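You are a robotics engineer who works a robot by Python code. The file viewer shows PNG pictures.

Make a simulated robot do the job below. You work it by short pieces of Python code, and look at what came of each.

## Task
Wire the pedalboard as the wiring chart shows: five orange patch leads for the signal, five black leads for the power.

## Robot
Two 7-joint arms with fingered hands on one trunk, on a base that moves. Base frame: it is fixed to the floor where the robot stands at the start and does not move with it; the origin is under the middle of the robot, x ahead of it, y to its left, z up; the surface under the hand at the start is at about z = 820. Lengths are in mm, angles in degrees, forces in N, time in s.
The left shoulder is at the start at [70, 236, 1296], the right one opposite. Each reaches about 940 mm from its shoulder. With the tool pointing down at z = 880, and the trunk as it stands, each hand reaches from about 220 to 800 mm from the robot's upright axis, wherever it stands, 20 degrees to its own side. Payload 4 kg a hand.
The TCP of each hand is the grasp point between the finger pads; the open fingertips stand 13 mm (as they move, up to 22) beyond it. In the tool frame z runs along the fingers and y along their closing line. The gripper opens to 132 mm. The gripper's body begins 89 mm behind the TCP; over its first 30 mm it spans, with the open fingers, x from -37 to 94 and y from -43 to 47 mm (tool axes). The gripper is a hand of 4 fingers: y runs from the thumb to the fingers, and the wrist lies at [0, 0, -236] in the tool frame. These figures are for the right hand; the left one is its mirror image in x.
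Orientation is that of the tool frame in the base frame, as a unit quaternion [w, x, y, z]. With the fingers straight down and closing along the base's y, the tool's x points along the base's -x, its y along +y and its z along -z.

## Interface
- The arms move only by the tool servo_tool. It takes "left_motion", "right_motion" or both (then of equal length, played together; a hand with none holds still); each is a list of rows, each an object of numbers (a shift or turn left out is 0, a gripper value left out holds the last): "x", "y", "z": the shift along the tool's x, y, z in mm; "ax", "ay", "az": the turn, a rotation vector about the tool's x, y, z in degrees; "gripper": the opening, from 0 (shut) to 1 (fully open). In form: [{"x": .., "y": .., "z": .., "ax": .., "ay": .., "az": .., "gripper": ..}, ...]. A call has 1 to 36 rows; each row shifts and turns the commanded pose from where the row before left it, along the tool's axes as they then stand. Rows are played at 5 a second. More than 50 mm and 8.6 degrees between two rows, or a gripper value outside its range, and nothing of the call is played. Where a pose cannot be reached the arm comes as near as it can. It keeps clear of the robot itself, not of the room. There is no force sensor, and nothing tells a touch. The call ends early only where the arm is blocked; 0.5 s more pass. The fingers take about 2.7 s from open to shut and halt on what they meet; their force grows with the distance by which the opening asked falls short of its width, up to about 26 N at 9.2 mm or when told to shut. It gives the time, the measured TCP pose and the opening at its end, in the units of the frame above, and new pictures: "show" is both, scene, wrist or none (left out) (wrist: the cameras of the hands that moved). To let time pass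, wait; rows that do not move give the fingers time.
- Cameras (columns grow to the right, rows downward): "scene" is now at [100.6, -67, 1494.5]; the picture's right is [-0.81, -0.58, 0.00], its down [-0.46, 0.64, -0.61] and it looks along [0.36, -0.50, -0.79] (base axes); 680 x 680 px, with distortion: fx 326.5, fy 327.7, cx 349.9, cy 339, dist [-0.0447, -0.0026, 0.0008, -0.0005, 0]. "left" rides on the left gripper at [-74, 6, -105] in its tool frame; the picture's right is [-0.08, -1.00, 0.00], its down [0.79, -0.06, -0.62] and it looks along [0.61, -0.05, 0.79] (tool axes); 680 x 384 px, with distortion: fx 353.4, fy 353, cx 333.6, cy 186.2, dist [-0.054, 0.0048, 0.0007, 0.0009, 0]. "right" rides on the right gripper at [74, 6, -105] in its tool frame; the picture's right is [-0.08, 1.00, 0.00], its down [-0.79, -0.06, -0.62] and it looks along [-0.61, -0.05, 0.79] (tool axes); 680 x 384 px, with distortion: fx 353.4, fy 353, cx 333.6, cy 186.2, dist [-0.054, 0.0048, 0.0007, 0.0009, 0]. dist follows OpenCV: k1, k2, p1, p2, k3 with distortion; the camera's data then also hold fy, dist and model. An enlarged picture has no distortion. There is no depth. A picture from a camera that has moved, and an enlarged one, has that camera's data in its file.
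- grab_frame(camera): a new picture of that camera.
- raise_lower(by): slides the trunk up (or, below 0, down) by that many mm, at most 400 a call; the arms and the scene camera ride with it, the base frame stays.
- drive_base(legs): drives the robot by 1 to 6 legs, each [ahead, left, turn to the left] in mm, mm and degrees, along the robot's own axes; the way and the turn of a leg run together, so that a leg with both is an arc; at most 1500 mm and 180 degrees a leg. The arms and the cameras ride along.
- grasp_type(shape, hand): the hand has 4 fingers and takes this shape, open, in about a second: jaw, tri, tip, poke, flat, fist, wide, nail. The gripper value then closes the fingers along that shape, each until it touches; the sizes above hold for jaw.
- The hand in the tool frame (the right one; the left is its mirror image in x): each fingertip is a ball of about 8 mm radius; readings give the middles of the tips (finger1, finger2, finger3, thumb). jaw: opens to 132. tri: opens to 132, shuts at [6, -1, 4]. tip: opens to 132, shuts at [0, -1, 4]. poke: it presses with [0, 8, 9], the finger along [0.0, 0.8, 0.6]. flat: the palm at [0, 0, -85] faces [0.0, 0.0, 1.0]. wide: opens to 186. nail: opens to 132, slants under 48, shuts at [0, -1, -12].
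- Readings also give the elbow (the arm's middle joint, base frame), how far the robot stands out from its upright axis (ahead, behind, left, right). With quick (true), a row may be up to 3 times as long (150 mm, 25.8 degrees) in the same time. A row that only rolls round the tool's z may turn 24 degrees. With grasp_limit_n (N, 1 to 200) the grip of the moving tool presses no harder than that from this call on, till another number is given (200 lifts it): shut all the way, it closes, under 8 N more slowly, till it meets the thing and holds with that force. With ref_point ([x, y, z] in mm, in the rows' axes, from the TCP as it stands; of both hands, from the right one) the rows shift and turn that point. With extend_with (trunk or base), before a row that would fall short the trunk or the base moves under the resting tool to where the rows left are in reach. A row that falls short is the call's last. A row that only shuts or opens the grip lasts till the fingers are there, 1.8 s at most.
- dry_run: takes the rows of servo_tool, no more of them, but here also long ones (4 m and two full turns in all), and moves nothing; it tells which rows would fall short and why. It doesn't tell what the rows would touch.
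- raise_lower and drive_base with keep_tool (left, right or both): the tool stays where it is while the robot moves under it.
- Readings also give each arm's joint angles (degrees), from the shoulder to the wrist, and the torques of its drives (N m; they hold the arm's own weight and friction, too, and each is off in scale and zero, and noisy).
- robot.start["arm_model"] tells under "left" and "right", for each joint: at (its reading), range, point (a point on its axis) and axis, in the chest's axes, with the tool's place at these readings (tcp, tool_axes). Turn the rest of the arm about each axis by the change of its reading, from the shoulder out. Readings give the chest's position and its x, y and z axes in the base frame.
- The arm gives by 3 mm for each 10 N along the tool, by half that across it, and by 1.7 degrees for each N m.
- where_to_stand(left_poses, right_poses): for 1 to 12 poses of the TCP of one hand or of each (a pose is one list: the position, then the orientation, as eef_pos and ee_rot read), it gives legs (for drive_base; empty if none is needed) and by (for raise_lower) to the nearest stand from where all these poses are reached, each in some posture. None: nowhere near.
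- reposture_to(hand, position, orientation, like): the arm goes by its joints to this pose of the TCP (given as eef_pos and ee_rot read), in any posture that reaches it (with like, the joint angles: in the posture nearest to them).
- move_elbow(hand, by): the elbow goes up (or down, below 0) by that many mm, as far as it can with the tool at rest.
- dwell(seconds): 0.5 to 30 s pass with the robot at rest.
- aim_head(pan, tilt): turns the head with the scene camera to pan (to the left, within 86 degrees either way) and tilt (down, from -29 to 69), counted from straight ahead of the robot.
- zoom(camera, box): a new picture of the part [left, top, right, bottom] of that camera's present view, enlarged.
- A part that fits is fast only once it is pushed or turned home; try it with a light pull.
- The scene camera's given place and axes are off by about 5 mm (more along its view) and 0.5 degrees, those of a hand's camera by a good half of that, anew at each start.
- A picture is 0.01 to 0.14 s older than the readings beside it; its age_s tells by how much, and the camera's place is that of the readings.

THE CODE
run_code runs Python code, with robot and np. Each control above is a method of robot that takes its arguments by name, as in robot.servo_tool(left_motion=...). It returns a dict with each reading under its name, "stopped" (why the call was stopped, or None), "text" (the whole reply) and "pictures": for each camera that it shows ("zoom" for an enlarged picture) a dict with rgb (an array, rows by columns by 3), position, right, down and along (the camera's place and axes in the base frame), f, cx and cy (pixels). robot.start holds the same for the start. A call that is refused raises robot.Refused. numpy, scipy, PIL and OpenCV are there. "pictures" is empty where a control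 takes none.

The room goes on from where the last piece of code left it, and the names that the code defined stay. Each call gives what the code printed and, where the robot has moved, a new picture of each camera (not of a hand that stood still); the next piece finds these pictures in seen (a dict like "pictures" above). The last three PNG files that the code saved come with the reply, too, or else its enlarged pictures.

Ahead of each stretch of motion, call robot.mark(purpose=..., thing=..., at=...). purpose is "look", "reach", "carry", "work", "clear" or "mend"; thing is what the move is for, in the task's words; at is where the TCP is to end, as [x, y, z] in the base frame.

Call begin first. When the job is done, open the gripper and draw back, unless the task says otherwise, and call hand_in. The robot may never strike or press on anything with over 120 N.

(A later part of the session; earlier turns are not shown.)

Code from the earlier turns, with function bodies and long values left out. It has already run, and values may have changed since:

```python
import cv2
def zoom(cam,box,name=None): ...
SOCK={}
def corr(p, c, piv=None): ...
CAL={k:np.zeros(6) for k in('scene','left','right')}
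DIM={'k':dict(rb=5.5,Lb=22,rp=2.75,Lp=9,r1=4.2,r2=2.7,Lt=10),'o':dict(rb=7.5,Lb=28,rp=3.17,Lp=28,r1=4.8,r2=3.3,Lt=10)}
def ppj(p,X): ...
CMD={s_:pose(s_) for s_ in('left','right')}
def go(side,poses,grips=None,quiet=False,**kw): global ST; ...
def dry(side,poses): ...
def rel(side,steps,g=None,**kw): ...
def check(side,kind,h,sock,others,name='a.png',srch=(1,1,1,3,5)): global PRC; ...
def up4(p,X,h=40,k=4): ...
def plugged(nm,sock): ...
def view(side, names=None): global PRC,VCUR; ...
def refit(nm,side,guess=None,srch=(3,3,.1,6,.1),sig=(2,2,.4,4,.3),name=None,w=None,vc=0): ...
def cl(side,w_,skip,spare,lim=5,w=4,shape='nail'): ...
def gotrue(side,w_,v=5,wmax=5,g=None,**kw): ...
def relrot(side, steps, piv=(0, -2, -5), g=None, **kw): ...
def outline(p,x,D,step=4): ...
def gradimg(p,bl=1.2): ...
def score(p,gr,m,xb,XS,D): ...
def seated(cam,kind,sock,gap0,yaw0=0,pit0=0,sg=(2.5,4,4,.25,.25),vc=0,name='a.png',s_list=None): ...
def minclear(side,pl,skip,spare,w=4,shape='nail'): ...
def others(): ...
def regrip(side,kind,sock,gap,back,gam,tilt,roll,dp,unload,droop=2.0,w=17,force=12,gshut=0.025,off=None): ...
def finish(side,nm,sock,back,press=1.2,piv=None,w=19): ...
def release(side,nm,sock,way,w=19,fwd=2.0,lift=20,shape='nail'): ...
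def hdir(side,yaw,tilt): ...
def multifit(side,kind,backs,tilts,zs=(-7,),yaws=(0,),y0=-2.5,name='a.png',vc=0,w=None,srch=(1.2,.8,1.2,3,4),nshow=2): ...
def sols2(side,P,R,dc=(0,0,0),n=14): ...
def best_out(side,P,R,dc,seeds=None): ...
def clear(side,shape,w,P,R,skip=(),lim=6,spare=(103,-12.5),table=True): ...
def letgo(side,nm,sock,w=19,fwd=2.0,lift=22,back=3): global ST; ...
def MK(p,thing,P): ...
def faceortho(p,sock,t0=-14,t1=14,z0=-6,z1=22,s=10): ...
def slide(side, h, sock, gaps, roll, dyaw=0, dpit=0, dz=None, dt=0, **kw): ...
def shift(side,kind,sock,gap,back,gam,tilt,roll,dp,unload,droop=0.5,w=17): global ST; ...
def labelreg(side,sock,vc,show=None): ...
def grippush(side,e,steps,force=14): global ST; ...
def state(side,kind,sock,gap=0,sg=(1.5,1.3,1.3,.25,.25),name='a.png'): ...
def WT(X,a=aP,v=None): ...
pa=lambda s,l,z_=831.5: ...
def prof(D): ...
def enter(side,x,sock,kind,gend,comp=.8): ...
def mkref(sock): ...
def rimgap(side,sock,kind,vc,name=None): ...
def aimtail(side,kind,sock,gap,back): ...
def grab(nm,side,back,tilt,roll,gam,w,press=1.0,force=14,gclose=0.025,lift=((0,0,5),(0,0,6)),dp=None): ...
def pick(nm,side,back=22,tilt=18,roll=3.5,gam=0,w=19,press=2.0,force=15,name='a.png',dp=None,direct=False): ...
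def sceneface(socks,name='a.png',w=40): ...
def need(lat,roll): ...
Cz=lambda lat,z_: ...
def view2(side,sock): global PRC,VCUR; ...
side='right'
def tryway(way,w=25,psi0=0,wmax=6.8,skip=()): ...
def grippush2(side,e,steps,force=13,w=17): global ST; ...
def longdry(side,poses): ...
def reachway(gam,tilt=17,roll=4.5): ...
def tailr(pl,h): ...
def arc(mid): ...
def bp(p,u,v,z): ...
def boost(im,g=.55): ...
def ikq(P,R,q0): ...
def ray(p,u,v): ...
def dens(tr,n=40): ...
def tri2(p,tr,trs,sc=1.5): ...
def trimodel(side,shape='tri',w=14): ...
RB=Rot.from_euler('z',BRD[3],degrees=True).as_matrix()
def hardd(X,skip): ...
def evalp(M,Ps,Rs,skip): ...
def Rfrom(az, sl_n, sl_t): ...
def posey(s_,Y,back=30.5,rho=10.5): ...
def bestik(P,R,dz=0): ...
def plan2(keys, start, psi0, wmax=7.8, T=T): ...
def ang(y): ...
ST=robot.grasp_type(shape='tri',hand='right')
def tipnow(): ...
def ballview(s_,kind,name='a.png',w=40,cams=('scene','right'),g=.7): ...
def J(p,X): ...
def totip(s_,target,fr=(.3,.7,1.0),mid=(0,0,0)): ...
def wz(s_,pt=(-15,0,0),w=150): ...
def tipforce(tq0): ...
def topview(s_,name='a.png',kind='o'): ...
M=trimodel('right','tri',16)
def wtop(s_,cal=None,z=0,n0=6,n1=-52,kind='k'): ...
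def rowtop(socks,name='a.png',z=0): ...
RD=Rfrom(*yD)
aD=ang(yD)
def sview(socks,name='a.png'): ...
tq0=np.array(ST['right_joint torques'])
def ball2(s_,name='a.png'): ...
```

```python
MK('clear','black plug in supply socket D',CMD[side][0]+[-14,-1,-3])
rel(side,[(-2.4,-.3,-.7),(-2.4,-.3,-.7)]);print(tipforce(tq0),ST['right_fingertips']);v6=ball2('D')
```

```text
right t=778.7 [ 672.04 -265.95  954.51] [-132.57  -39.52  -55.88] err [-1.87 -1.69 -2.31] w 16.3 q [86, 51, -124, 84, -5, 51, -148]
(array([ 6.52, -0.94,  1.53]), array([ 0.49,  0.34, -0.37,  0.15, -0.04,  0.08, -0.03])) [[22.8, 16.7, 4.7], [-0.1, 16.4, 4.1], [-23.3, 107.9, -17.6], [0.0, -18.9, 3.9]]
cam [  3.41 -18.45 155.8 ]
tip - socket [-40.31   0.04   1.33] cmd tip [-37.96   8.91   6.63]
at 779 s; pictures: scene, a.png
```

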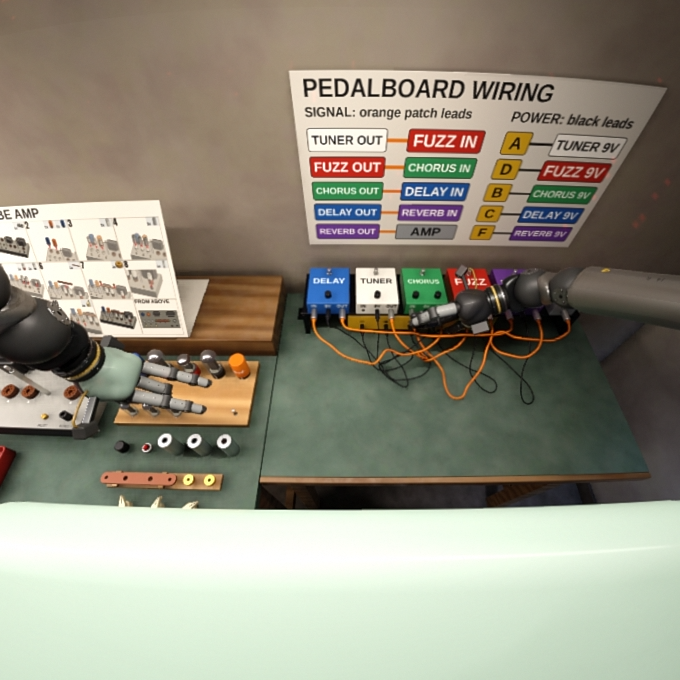

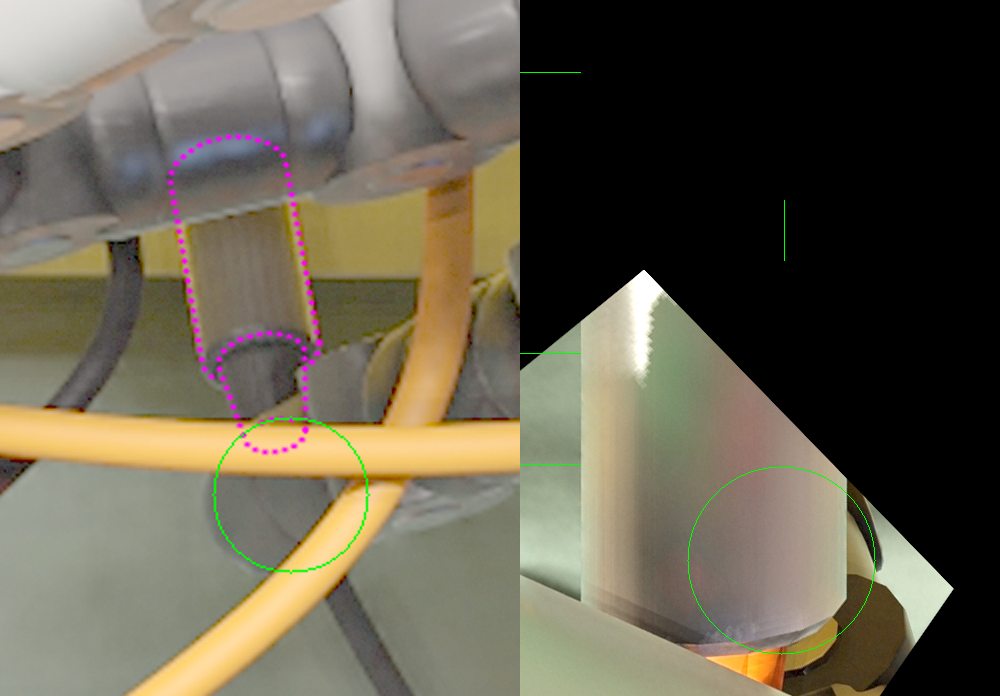

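```python
rel(side,[(-2.6,-.3,-.5),(-2.8,-.2,-.4),(-3.0,0,0),(-2.6,0,0)]);print(tipforce(tq0),ST['right_fingertips']);v7=ball2('D')
```

```text
right t=780.0 [ 663.83 -267.87  956.19] [-130.44  -41.48  -54.63] err [ 0.92 -3.1   0.26] w 16.3 q [86, 52, -124, 86, -4, 50, -150]
(array([0.17, 0.12, 0.48]), array([ 0.57,  0.33,  0.05,  0.33, -0.12,  0.  , -0.03])) [[22.8, 16.7, 4.7], [-0.1, 16.4, 4.1], [-23.1, 109.3, -18.6], [0.0, -18.9, 3.9]]
Traceback (most recent call last):
  File "code404", line 1, in <module>
    rel(side,[(-2.6,-.3,-.5),(-2.8,-.2,-.4),(-3.0,0,0),(-2.6,0,0)]);print(tipforce(tq0),ST['right_fingertips']);v7=ball2('D')
                                                                                                                   ~~~~~^^^^^
  File "code396", line 8, in ball2
    a_=cv2.resize(im[c_[1]-174:c_[1]+174,c_[0]-130:c_[0]+130],(520,696),interpolation=cv2.INTER_CUBIC);b_=wtop(s_).copy()
                                                                                                          ~~~~^^^^
  File "code387", line 2, in wtop
    p=corr(zoomat(side,SOCK[s_]+[-26,0,0],190),CAL[side]);ns=np.arange(n0,n1,-1/12);ts=np.arange(22,-18,-1/12);TT,NN=np.meshgrid(ts,ns)
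  File "code17", line 13, in corr
    R=np.stack([p['right'],p['down'],p['along']],1);U,_,Vt=np.linalg.svd(R);R=U@Vt
                ~^^^^^^^^^
TypeError: 'NoneType' object is not subscriptable
at 780 s; pictures: scene, right, 4648_zoom.png, 4649_zoom.png, 4650_zoom.png
```

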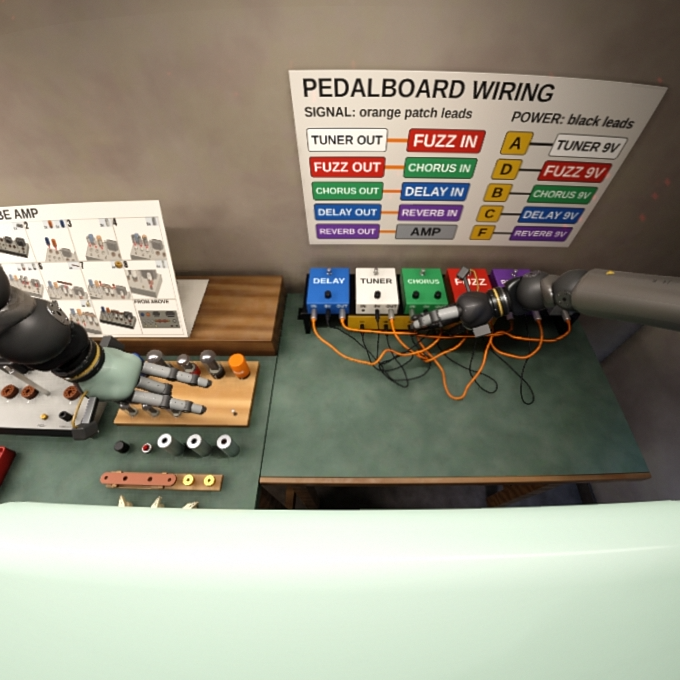

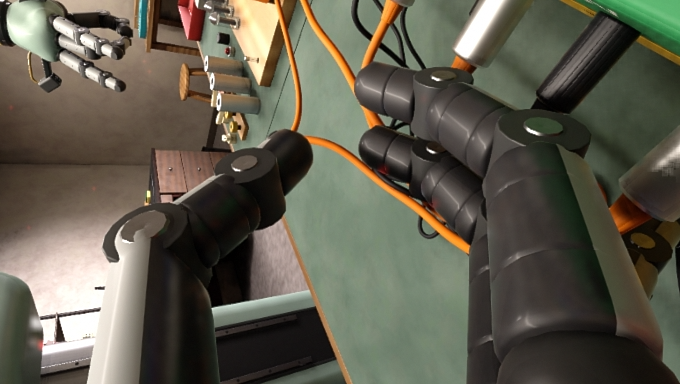

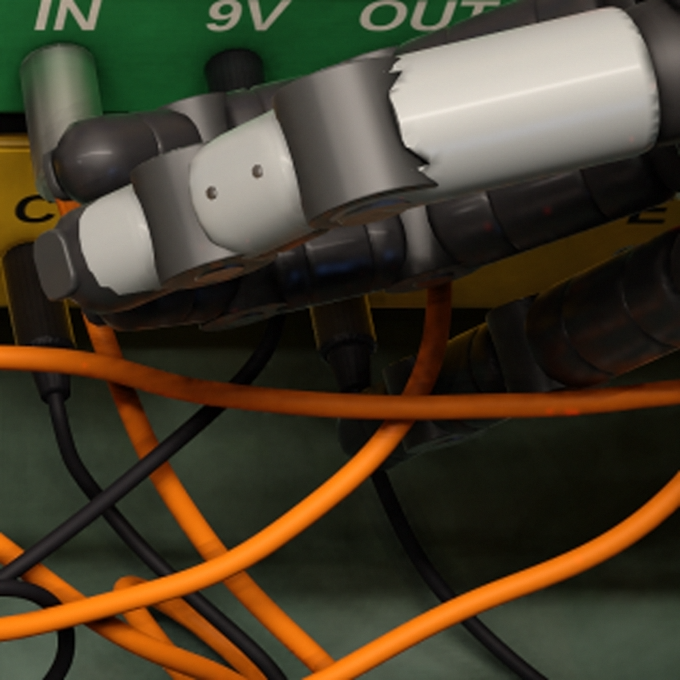

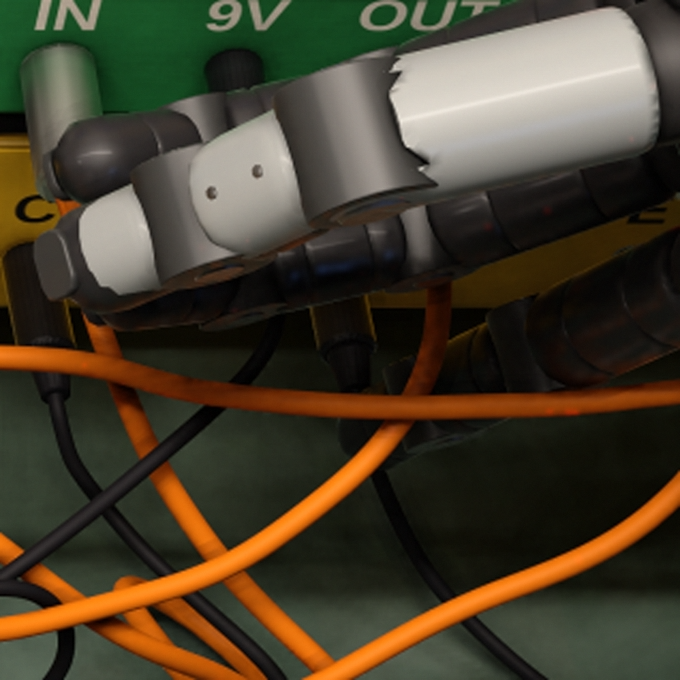

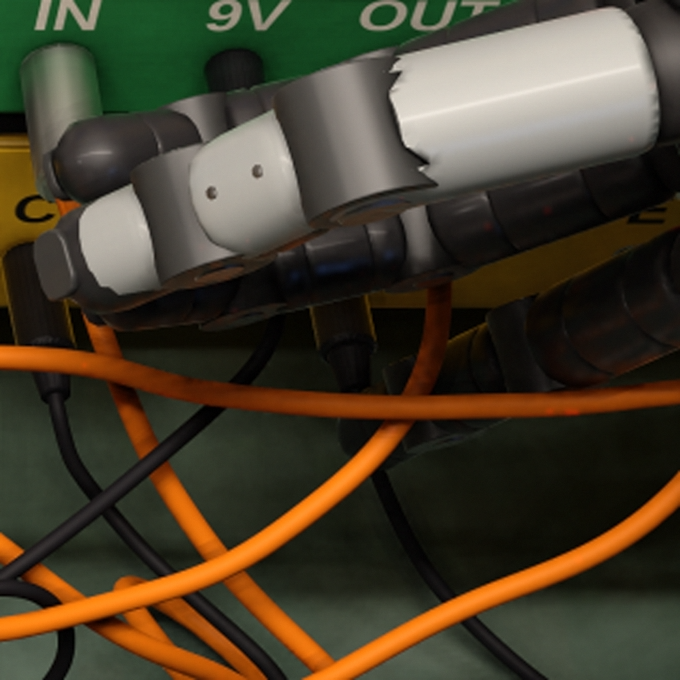

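```python
sview(['A','B','C','D']);print((tipnow()-SOCK['D'])@RB)
```

```text
[-44.49  -3.04   3.12]
at 780 s; pictures: a.png
```

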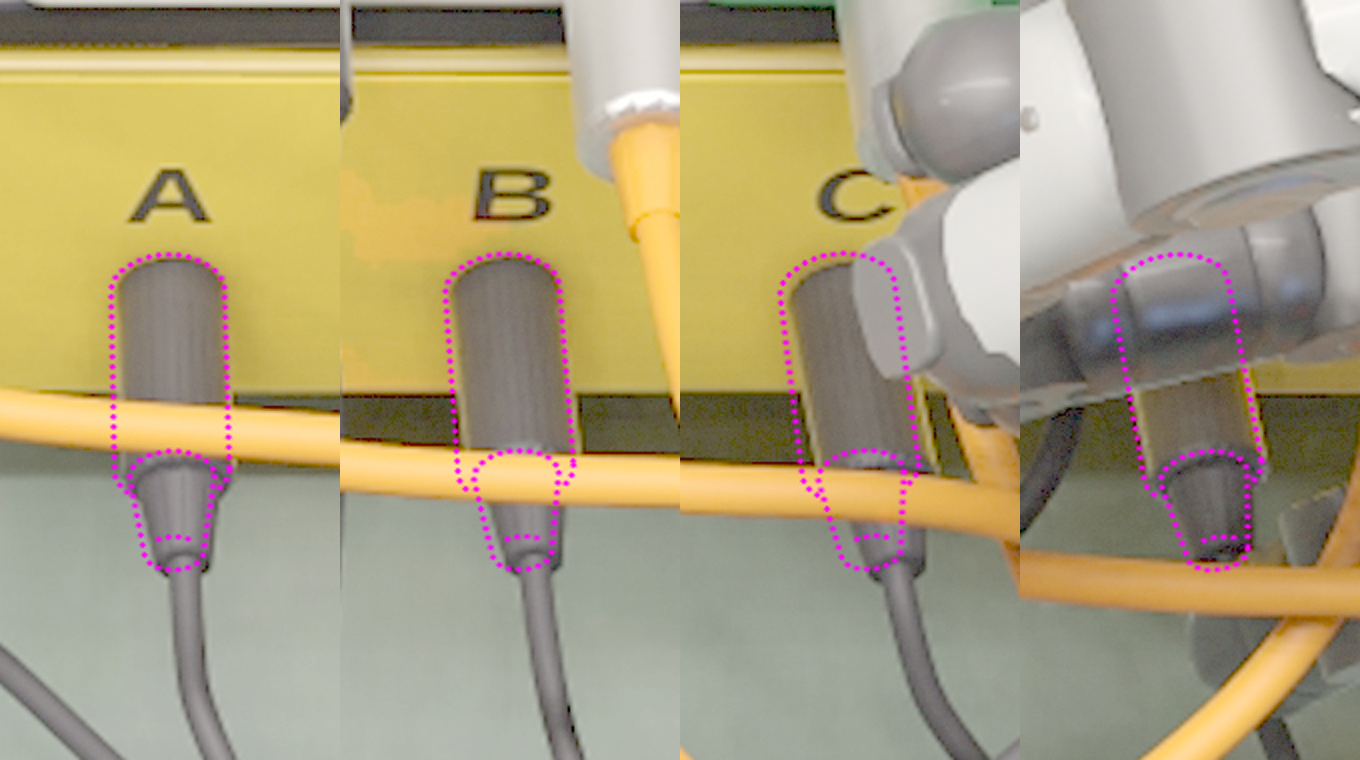

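```python
T2=np.array([-23,108.6,-18.3]);M2=(M[0].copy(),M[1],M[2]);ii=[i for i,t_ in enumerate(M[2]) if t_=='front'];M2[0][ii]=np.linspace(T2,[-23,23,-87],len(ii))
d2=RD@((T2-[-23,23,-87])/np.linalg.norm(T2-[-23,23,-87]));P,R=CMD[side];t0_=P+R@T2;bias=np.array([.4,-2.3,0]);BC=SOCK['C']+RB@[-43.5,-1.3,5]
keys=[(t0_-22*d2+[.5,0,0],aD,11),(t0_-70*d2+[2,0,0],aD,16),((t0_-92*d2+BC-bias-92*d2)/2+[2,0,3],aD,22),(BC-bias-74*d2+[1.5,0,0],aD,20),(BC-bias-40*d2+[1,0,0],aD,13),(BC-bias-8*d2,aD,10)]
pl=plan2(keys,(P,R),229,T=T2);hd,sd=evalp(M2,np.array([p+bias for p,_ in pl]),np.array([r for _,r in pl]),());print(len(pl),np.round(hd),np.round(sd,1));d=dry(side,pl);print(d)
if 'every row' in d and hd[3:].min()>2 and sd.min()>-2.5:
    MK('mend','black plug in supply socket C, not quite home',BC-RD@T2);go(side,pl);T=T2;tq0=np.array(ST['right_joint torques']);print(ST['right_fingertips']);v0=ball2('C')
```

```text
16 [ 8. 16. 18. 19. 21. 28. 36. 39. 31. 25. 20. 18. 18. 18. 12.  8.] [-0.8 -0.3  0.2  0.6  1.5 10.2 23.2 22.4 12.7  3.8  1.7  0.4  0.  -0.3 -0.5 -0.7]
every row is in reach
right t=783.7 [ 664.53 -208.22  963.14] [-130.56  -41.23  -54.68] err [ 1.74 -1.94 -1.64] w 16.3 q [86, 48, -123, 89, -3, 43, -146]
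[[22.8, 16.7, 4.7], [-0.1, 16.4, 4.1], [-22.8, 102.5, -11.6], [0.0, -18.9, 3.9]]
Traceback (most recent call last):
  File "code406", line 6, in <module>
    MK('mend','black plug in supply socket C, not quite home',BC-RD@T2);go(side,pl);T=T2;tq0=np.array(ST['right_joint torques']);print(ST['right_fingertips']);v0=ball2('C')
                                                                                                                                                                  ~~~~~^^^^^
  File "code396", line 8, in ball2
    a_=cv2.resize(im[c_[1]-174:c_[1]+174,c_[0]-130:c_[0]+130],(520,696),interpolation=cv2.INTER_CUBIC);b_=wtop(s_).copy()
                                                                                                          ~~~~^^^^
  File "code387", line 2, in wtop
    p=corr(zoomat(side,SOCK[s_]+[-26,0,0],190),CAL[side]);ns=np.arange(n0,n1,-1/12);ts=np.arange(22,-18,-1/12);TT,NN=np.meshgrid(ts,ns)
  File "code17", line 13, in corr
    R=np.stack([p['right'],p['down'],p['along']],1);U,_,Vt=np.linalg.svd(R);R=U@Vt
                ~^^^^^^^^^
TypeError: 'NoneType' object is not subscriptable
at 784 s; pictures: scene, right, 4666_zoom.png, 4667_zoom.png, 4668_zoom.png
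```

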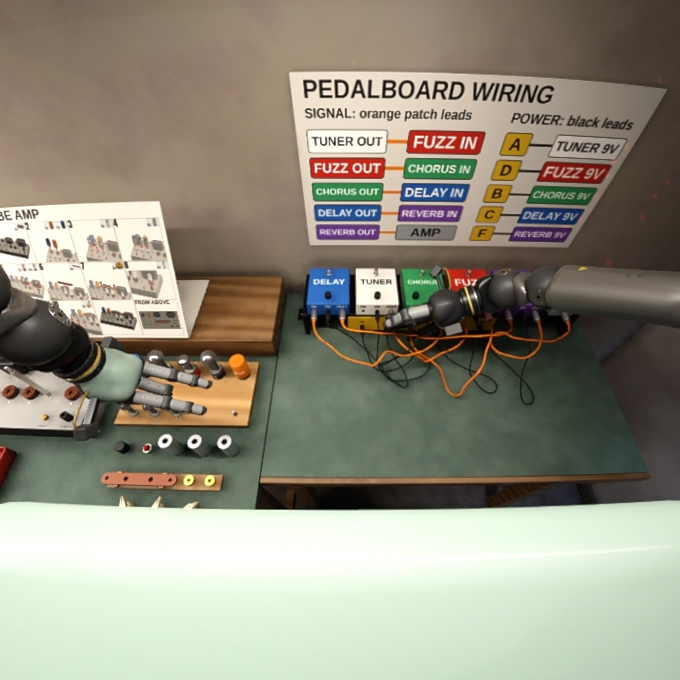

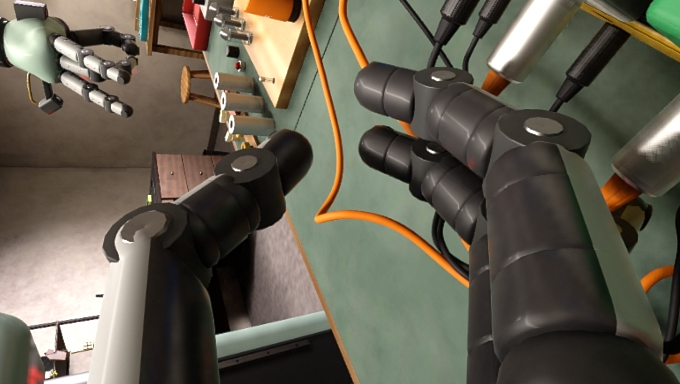

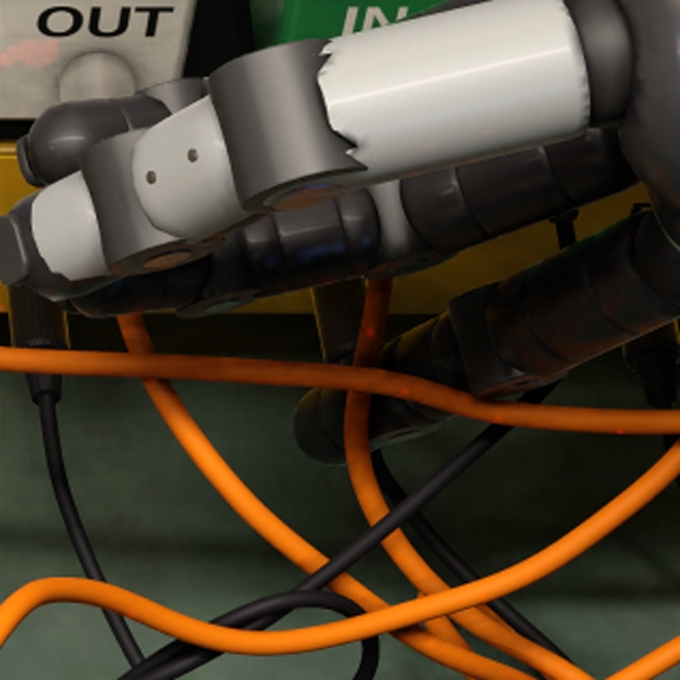

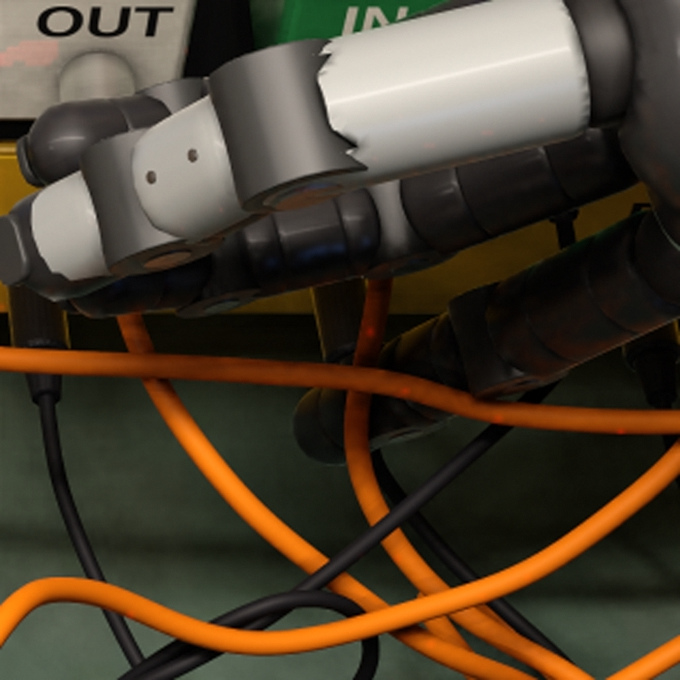

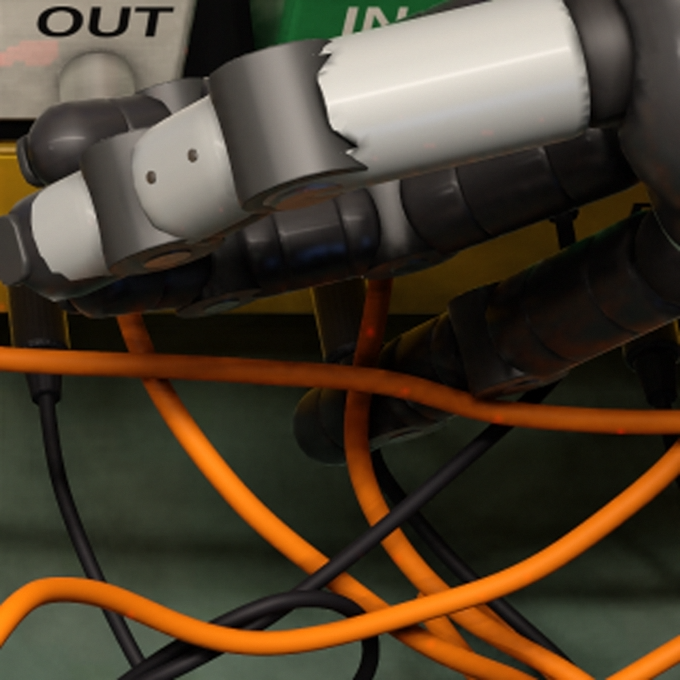

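```python
T=np.array([-23,102.4,-12.0])
def wtop(s_,cal=None,z=0,n0=6,n1=-52,kind='k'):
    p=corr(zoom(side,[490,110,680,280]),CAL[side]);ns=np.arange(n0,n1,-1/12);ts=np.arange(22,-18,-1/12);TT,NN=np.meshgrid(ts,ns)
    X=SOCK[s_]+np.stack([NN,TT,0*TT+z],-1)@RB.T;U=ppj(p,X);im=boost(cv2.remap(p['rgb'],U[...,0].astype(np.float32),U[...,1].astype(np.float32),cv2.INTER_LINEAR),.6).copy()
    for n_ in (0,-DIM[kind]['Lb'],-DIM[kind]['Lb']-DIM[kind]['Lt']):cv2.line(im,(0,int((n0-n_)*12)),(60,int((n0-n_)*12)),(0,255,0),1)
    return im
v0=ball2('C');sview(['B','D','F'],'b.png')
```

```text
tip - socket [-47.31   5.43  12.71] cmd tip [-49.44   6.82  14.59]
at 784 s; pictures: a.png, b.png
```

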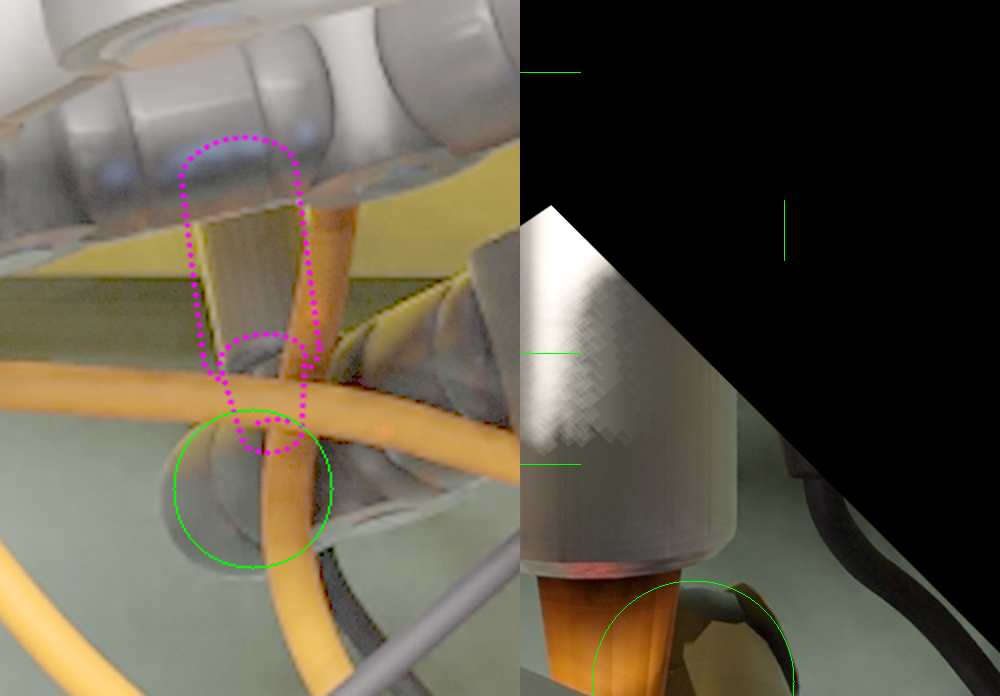

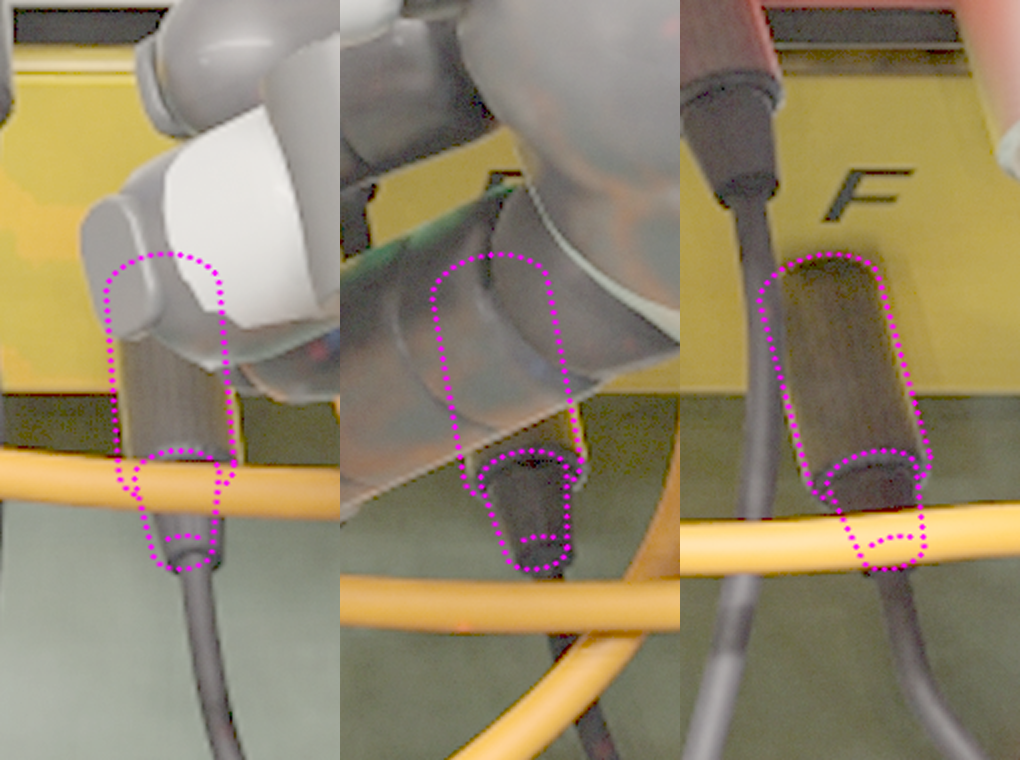

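```python
MK('work','black plug in supply socket C (press home)',CMD[side][0]+[20,-7,-8])
rel(side,[(1.0,-3.0,-1.5),(2.0,-3.3,-3.8),(1.7,-1.0,-3.0),(2.2,0,-.2),(2.4,0,-.1),(2.2,0,0),(1.9,0,0)]);print(tipforce(tq0),ST['right_fingertips']);v1=ball2('C')
```

```text
right t=785.6 [ 676.48 -213.77  956.32] [-130.56  -41.43  -54.76] err [ 0.29 -0.19  0.14] w 16.3 q [85, 47, -122, 85, -3, 46, -146]
(array([ 1.28, -2.38,  0.29]), array([ 0.16, -0.29, -0.21, -0.25, -0.03,  0.11, -0.02])) [[22.8, 16.7, 4.7], [-0.1, 16.4, 4.1], [-22.4, 99.5, -9.0], [0.0, -18.9, 3.9]]
tip - socket [-36.52   3.64   7.24] cmd tip [-36.    -0.4    5.99]
at 786 s; pictures: scene, right, a.png
```

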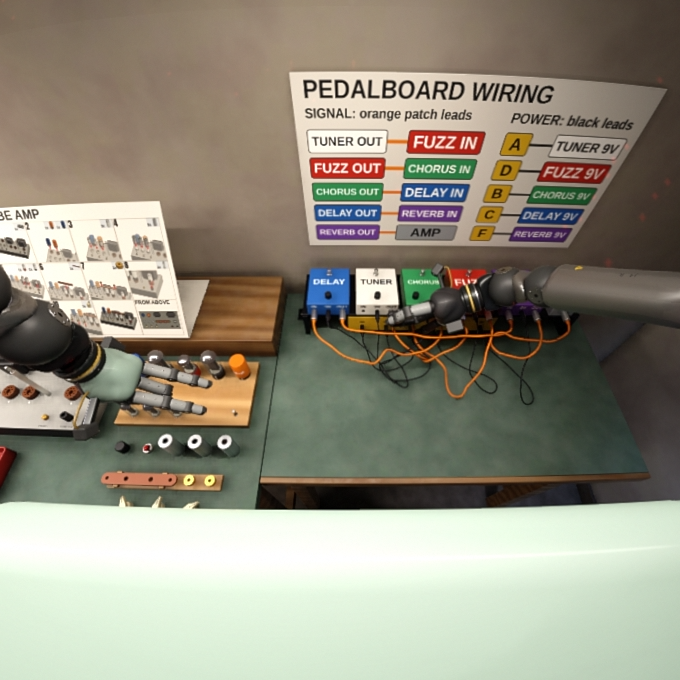

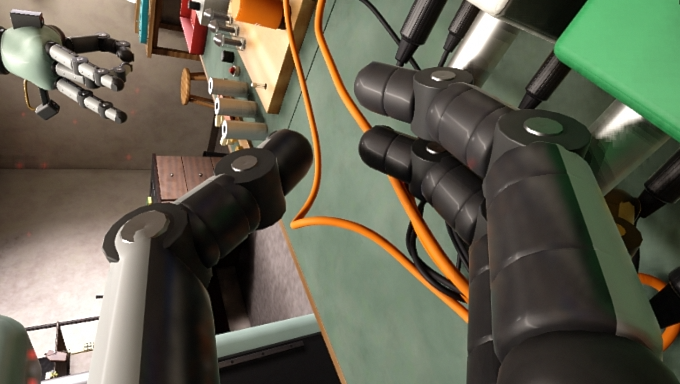

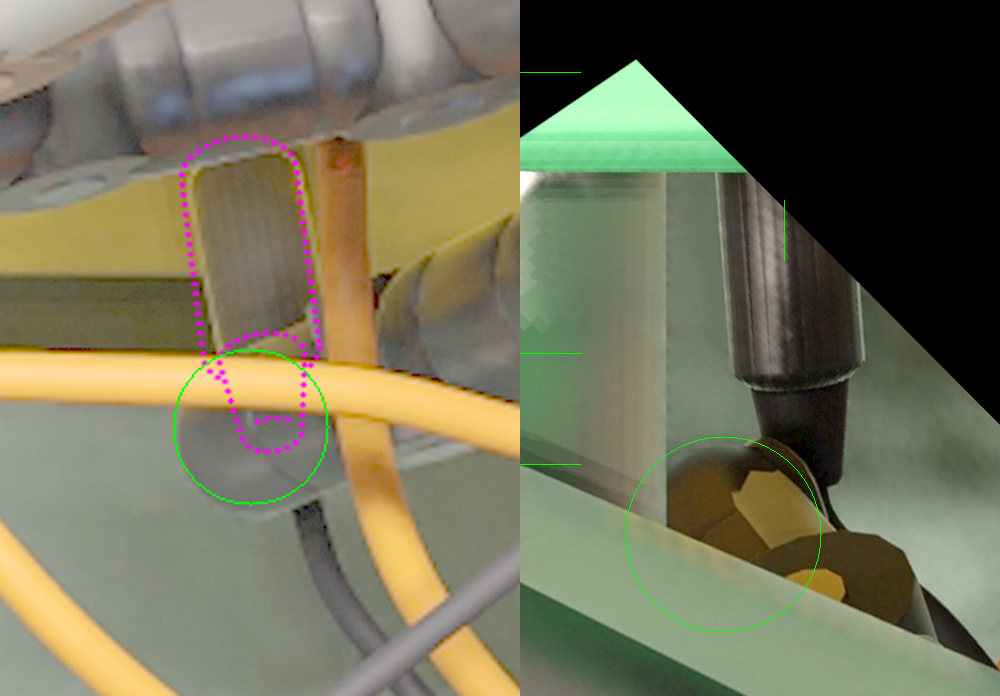

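```python
rel(side,[(-3.5,0,.3),(-3.7,-.8,-.8),(-.5,-2.0,-2.5),(.5,-1.0,-2.0)]);tq0=np.array(ST['right_joint torques']);print(ST['right_fingertips']);v1=ball2('C')
```

```text
right t=786.7 [ 669.36 -217.79  952.47] [-130.13  -41.57  -54.67] err [ 0.38 -0.41  1.29] w 16.3 q [85, 48, -123, 86, -3, 46, -147]
[[22.8, 16.7, 4.7], [-0.1, 16.4, 4.1], [-23.0, 102.2, -12.6], [0.0, -18.9, 3.9]]
tip - socket [-42.34  -4.66   2.57] cmd tip [-43.17  -4.24   0.99]
at 787 s; pictures: scene, right, a.png
```

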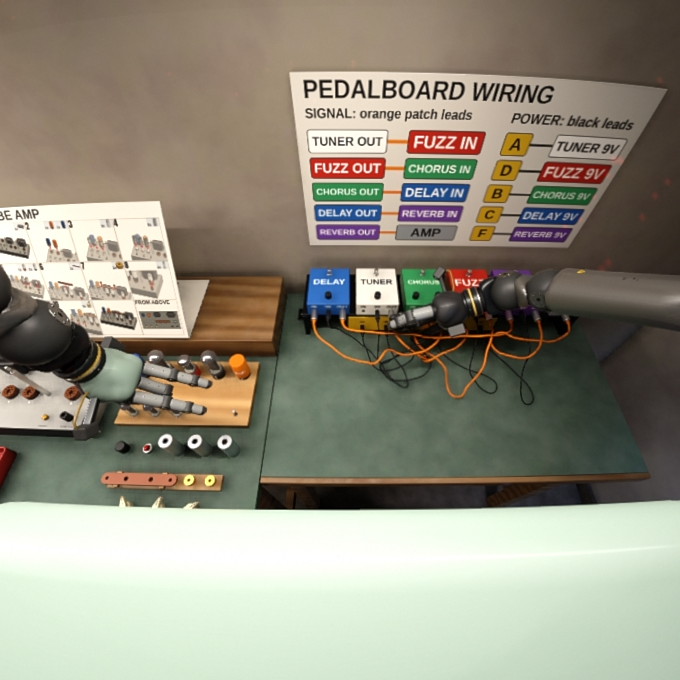

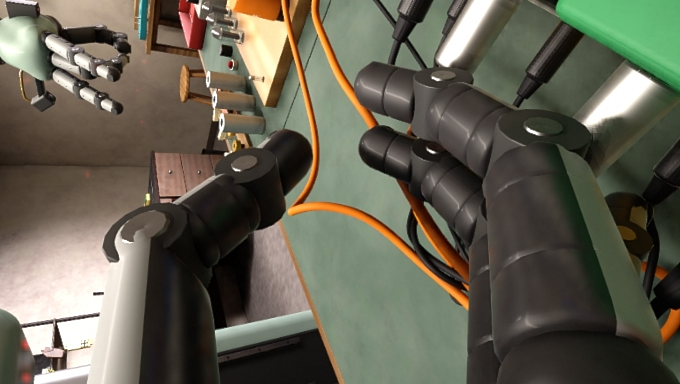

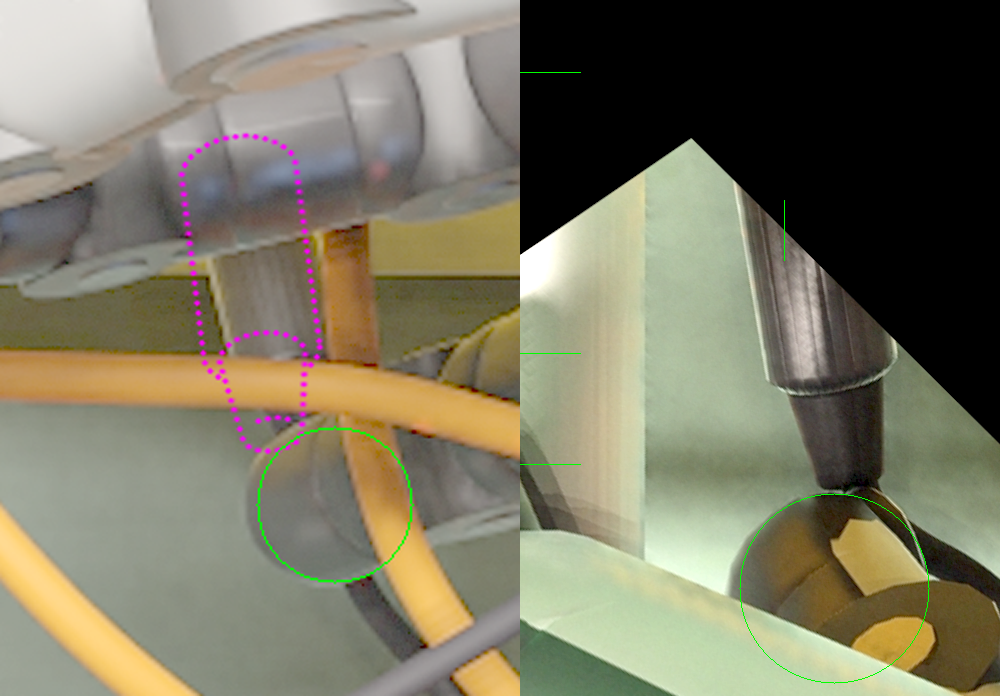

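```python
rel(side,[(1.8,.6,-1.2),(2.0,1.0,-.4),(2.0,1.2,0),(1.7,1.0,0)]);print(tipforce(tq0),ST['right_fingertips']);v2=ball2('C')
```

```text
right t=788.0 [ 673.89 -217.35  948.54] [-132.34  -39.72  -55.19] err [-2.6  -3.77 -1.05] w 16.3 q [84, 47, -122, 85, -3, 46, -145]
(array([6.07, 0.64, 1.4 ]), array([ 0.34, -0.15,  0.11,  0.18,  0.07, -0.18,  0.05])) [[22.8, 16.7, 4.7], [-0.1, 16.4, 4.1], [-23.4, 100.0, -11.5], [0.0, -18.9, 3.9]]
tip - socket [-41.48  -3.44  -0.22] cmd tip [-35.7   -0.4   -0.61]
at 788 s; pictures: scene, right, a.png
```

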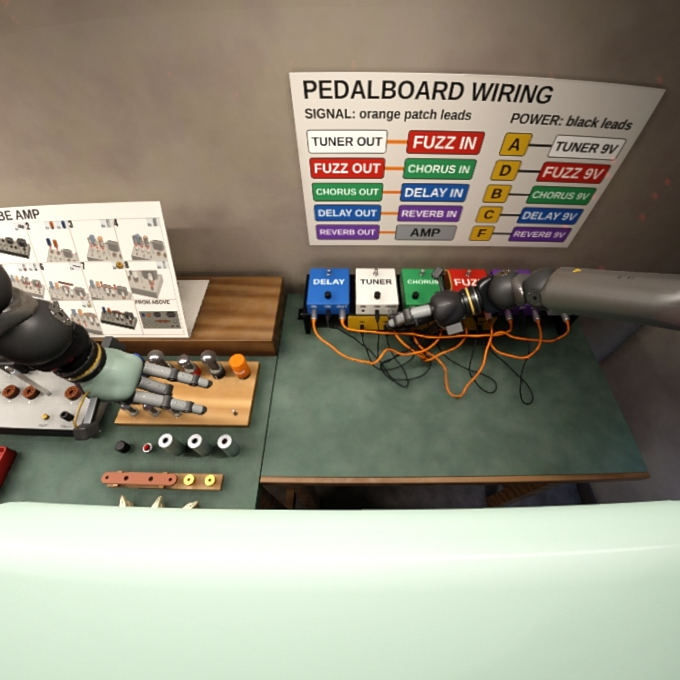

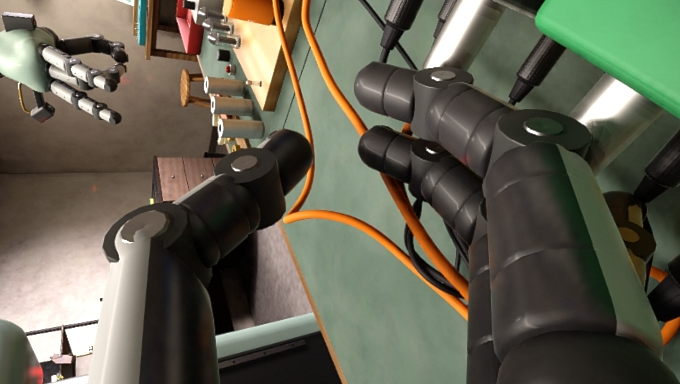

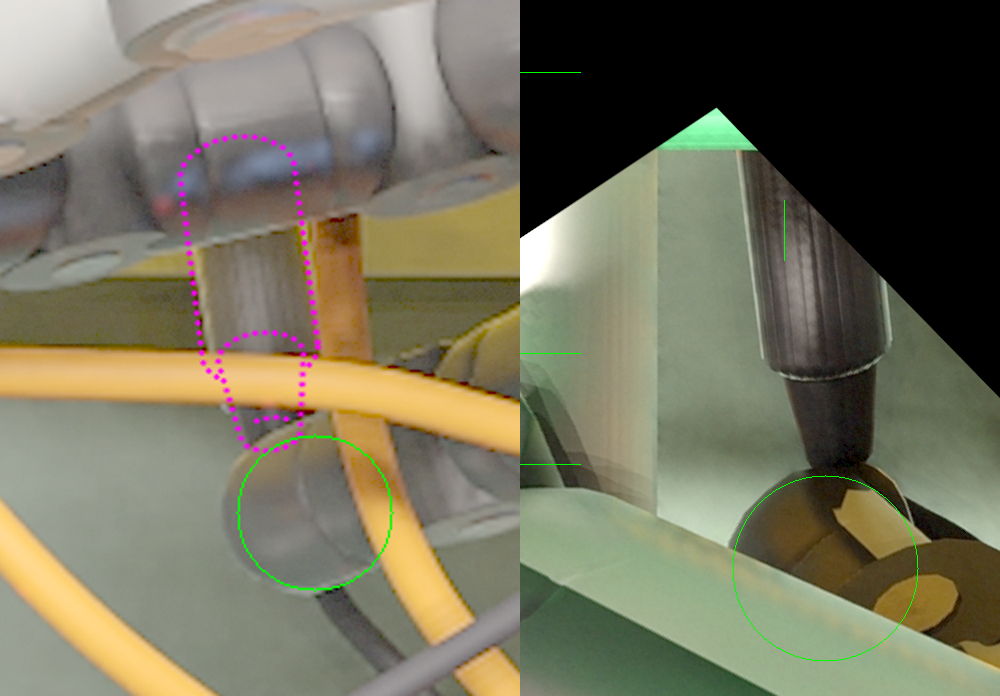

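```python
rel(side,[(1.3,.9,1.1),(1.3,.9,1.2),(1.2,.9,1.2)]);print(tipforce(tq0),ST['right_fingertips']);v3=ball2('C')
```

```text
right t=789.1 [ 675.35 -212.26  950.99] [-133.48  -38.67  -56.27] err [-4.94 -1.38 -2.09] w 16.3 q [84, 46, -122, 84, -3, 46, -144]
(array([10.57, -0.78,  4.86]), array([-0.49, -0.45, -0.12, -0.47,  0.09,  0.04,  0.02])) [[22.8, 16.7, 4.7], [-0.1, 16.4, 4.1], [-24.1, 104.1, -12.7], [0.0, -18.9, 3.9]]
tip - socket [-41.01  -0.78  -1.59] cmd tip [-31.92   2.33   2.89]
at 789 s; pictures: scene, right, a.png
```

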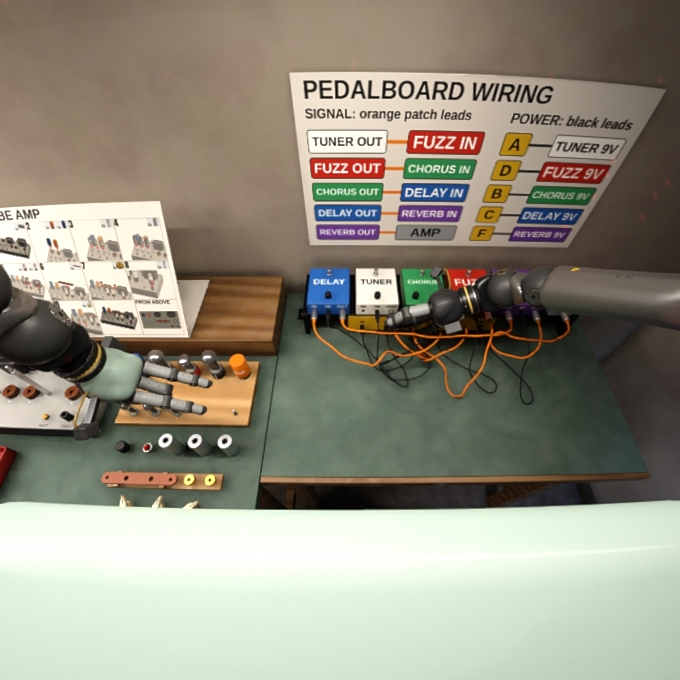

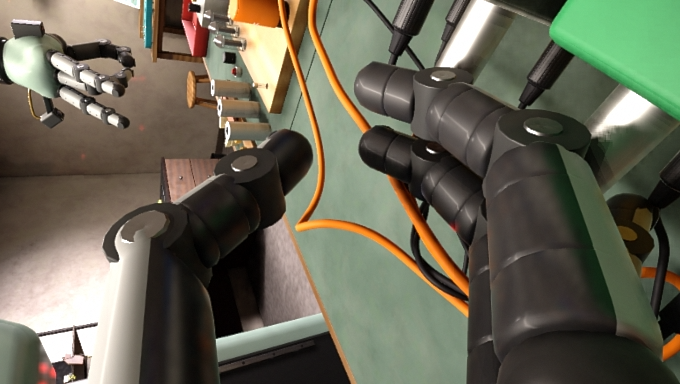

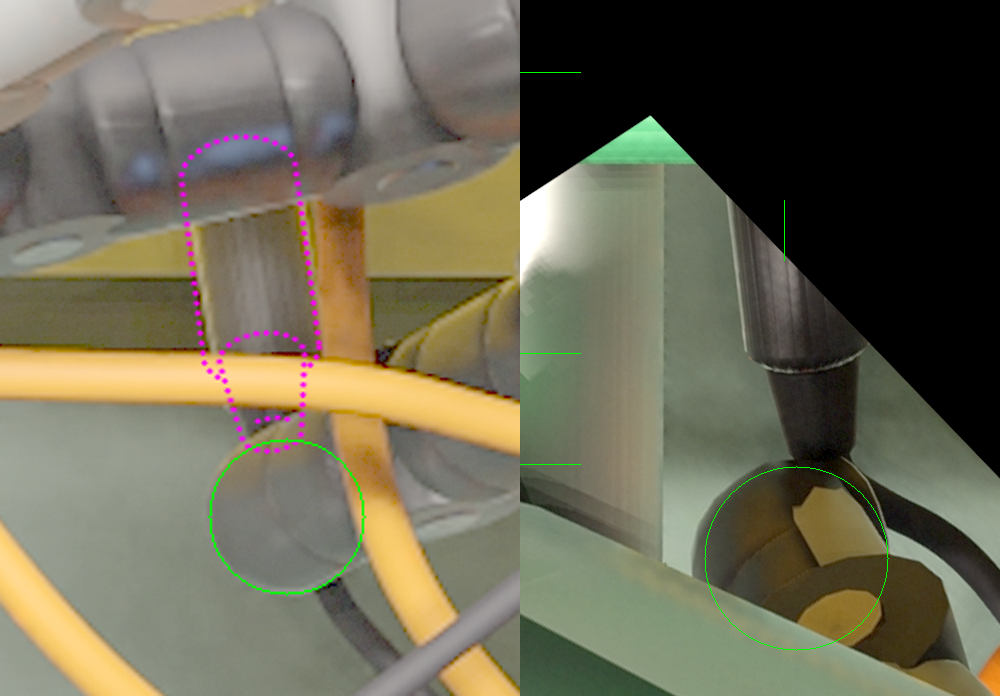

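```python
rel(side,[(.2,1.0,1.5),(.2,1.0,1.5)]);print(tipforce(tq0),ST['right_fingertips']);v4=ball2('C')
```

```text
right t=790.0 [ 676.24 -211.77  953.69] [-133.9   -38.37  -56.33] err [-4.45 -2.89 -2.39] w 16.3 q [84, 46, -122, 85, -4, 46, -144]
(array([10.55,  1.55,  3.93]), array([ 0.77, -0.29, -0.33, -0.08, -0.04,  0.08, -0.02])) [[22.8, 16.7, 4.7], [-0.1, 16.4, 4.1], [-22.5, 103.7, -11.9], [0.0, -18.9, 3.9]]
tip - socket [-39.27   0.74   1.66] cmd tip [-31.53   4.33   5.89]
at 790 s; pictures: scene, a.png
```

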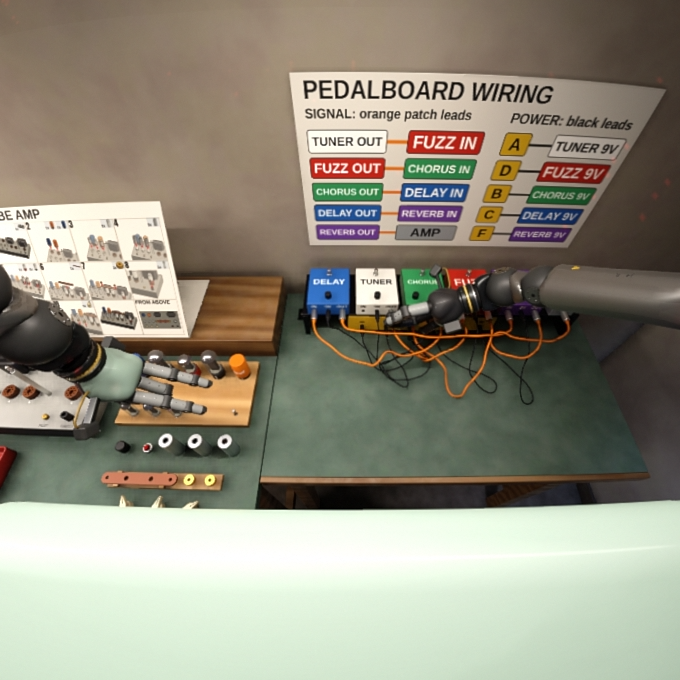

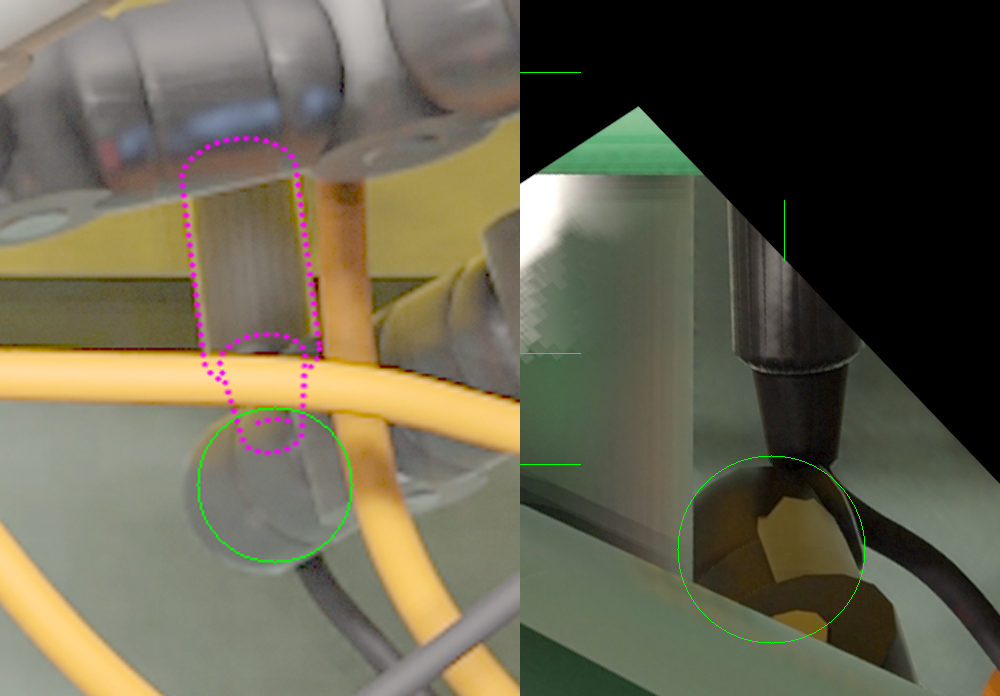

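```python
import inspect
print(tipforce(tq0))
ball2('C')
```

```text
(array([10.55,  1.55,  3.93]), array([ 0.77, -0.29, -0.33, -0.08, -0.04,  0.08, -0.02]))
tip - socket [-39.27   0.74   1.66] cmd tip [-31.53   4.33   5.89]
at 790 s; pictures: a.png
```

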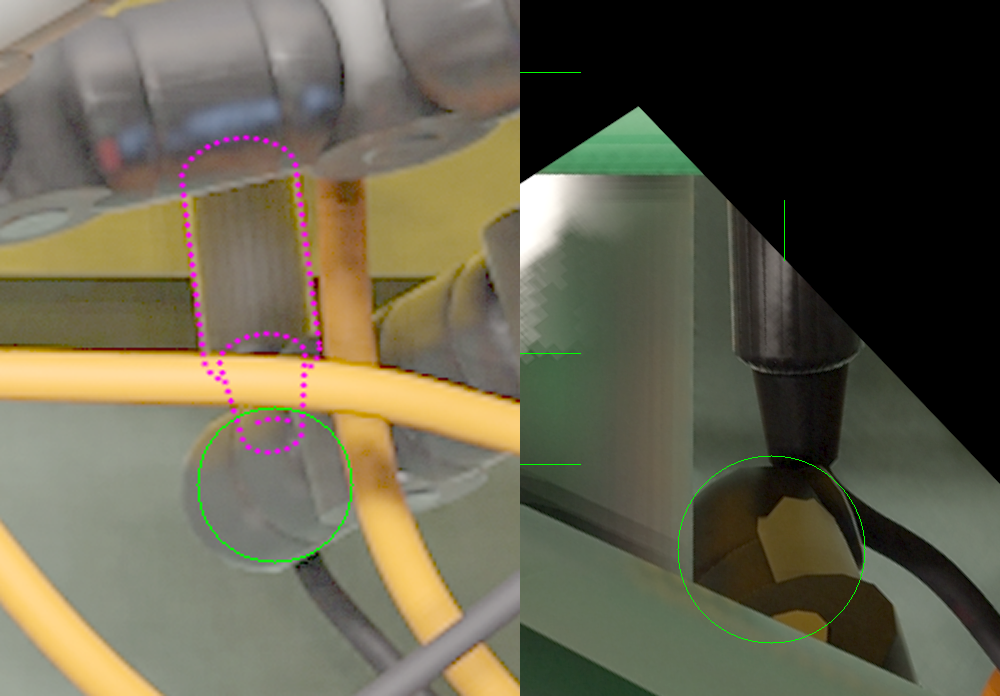

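```python
MK('work','power plug in supply C',CMD[side][0]+np.array([1.2,0,1.]))
rel(side,[(.6,0,.5),(.6,-.2,.5)])
print(tipforce(tq0))
_=ball2('C')
```

```text
right t=791.1 [ 676.44 -211.37  954.49] [-133.97  -38.25  -56.18] err [-5.44 -2.29 -2.59] w 16.3 q [84, 46, -122, 84, -4, 46, -144]
(array([10.53,  1.14,  4.35]), array([-0.15, -0.35, -0.13, -0.28,  0.07,  0.  ,  0.02]))
tip - socket [-41.45   2.68   4.69] cmd tip [-30.33   4.14   6.89]
at 791 s; pictures: scene, a.png
```

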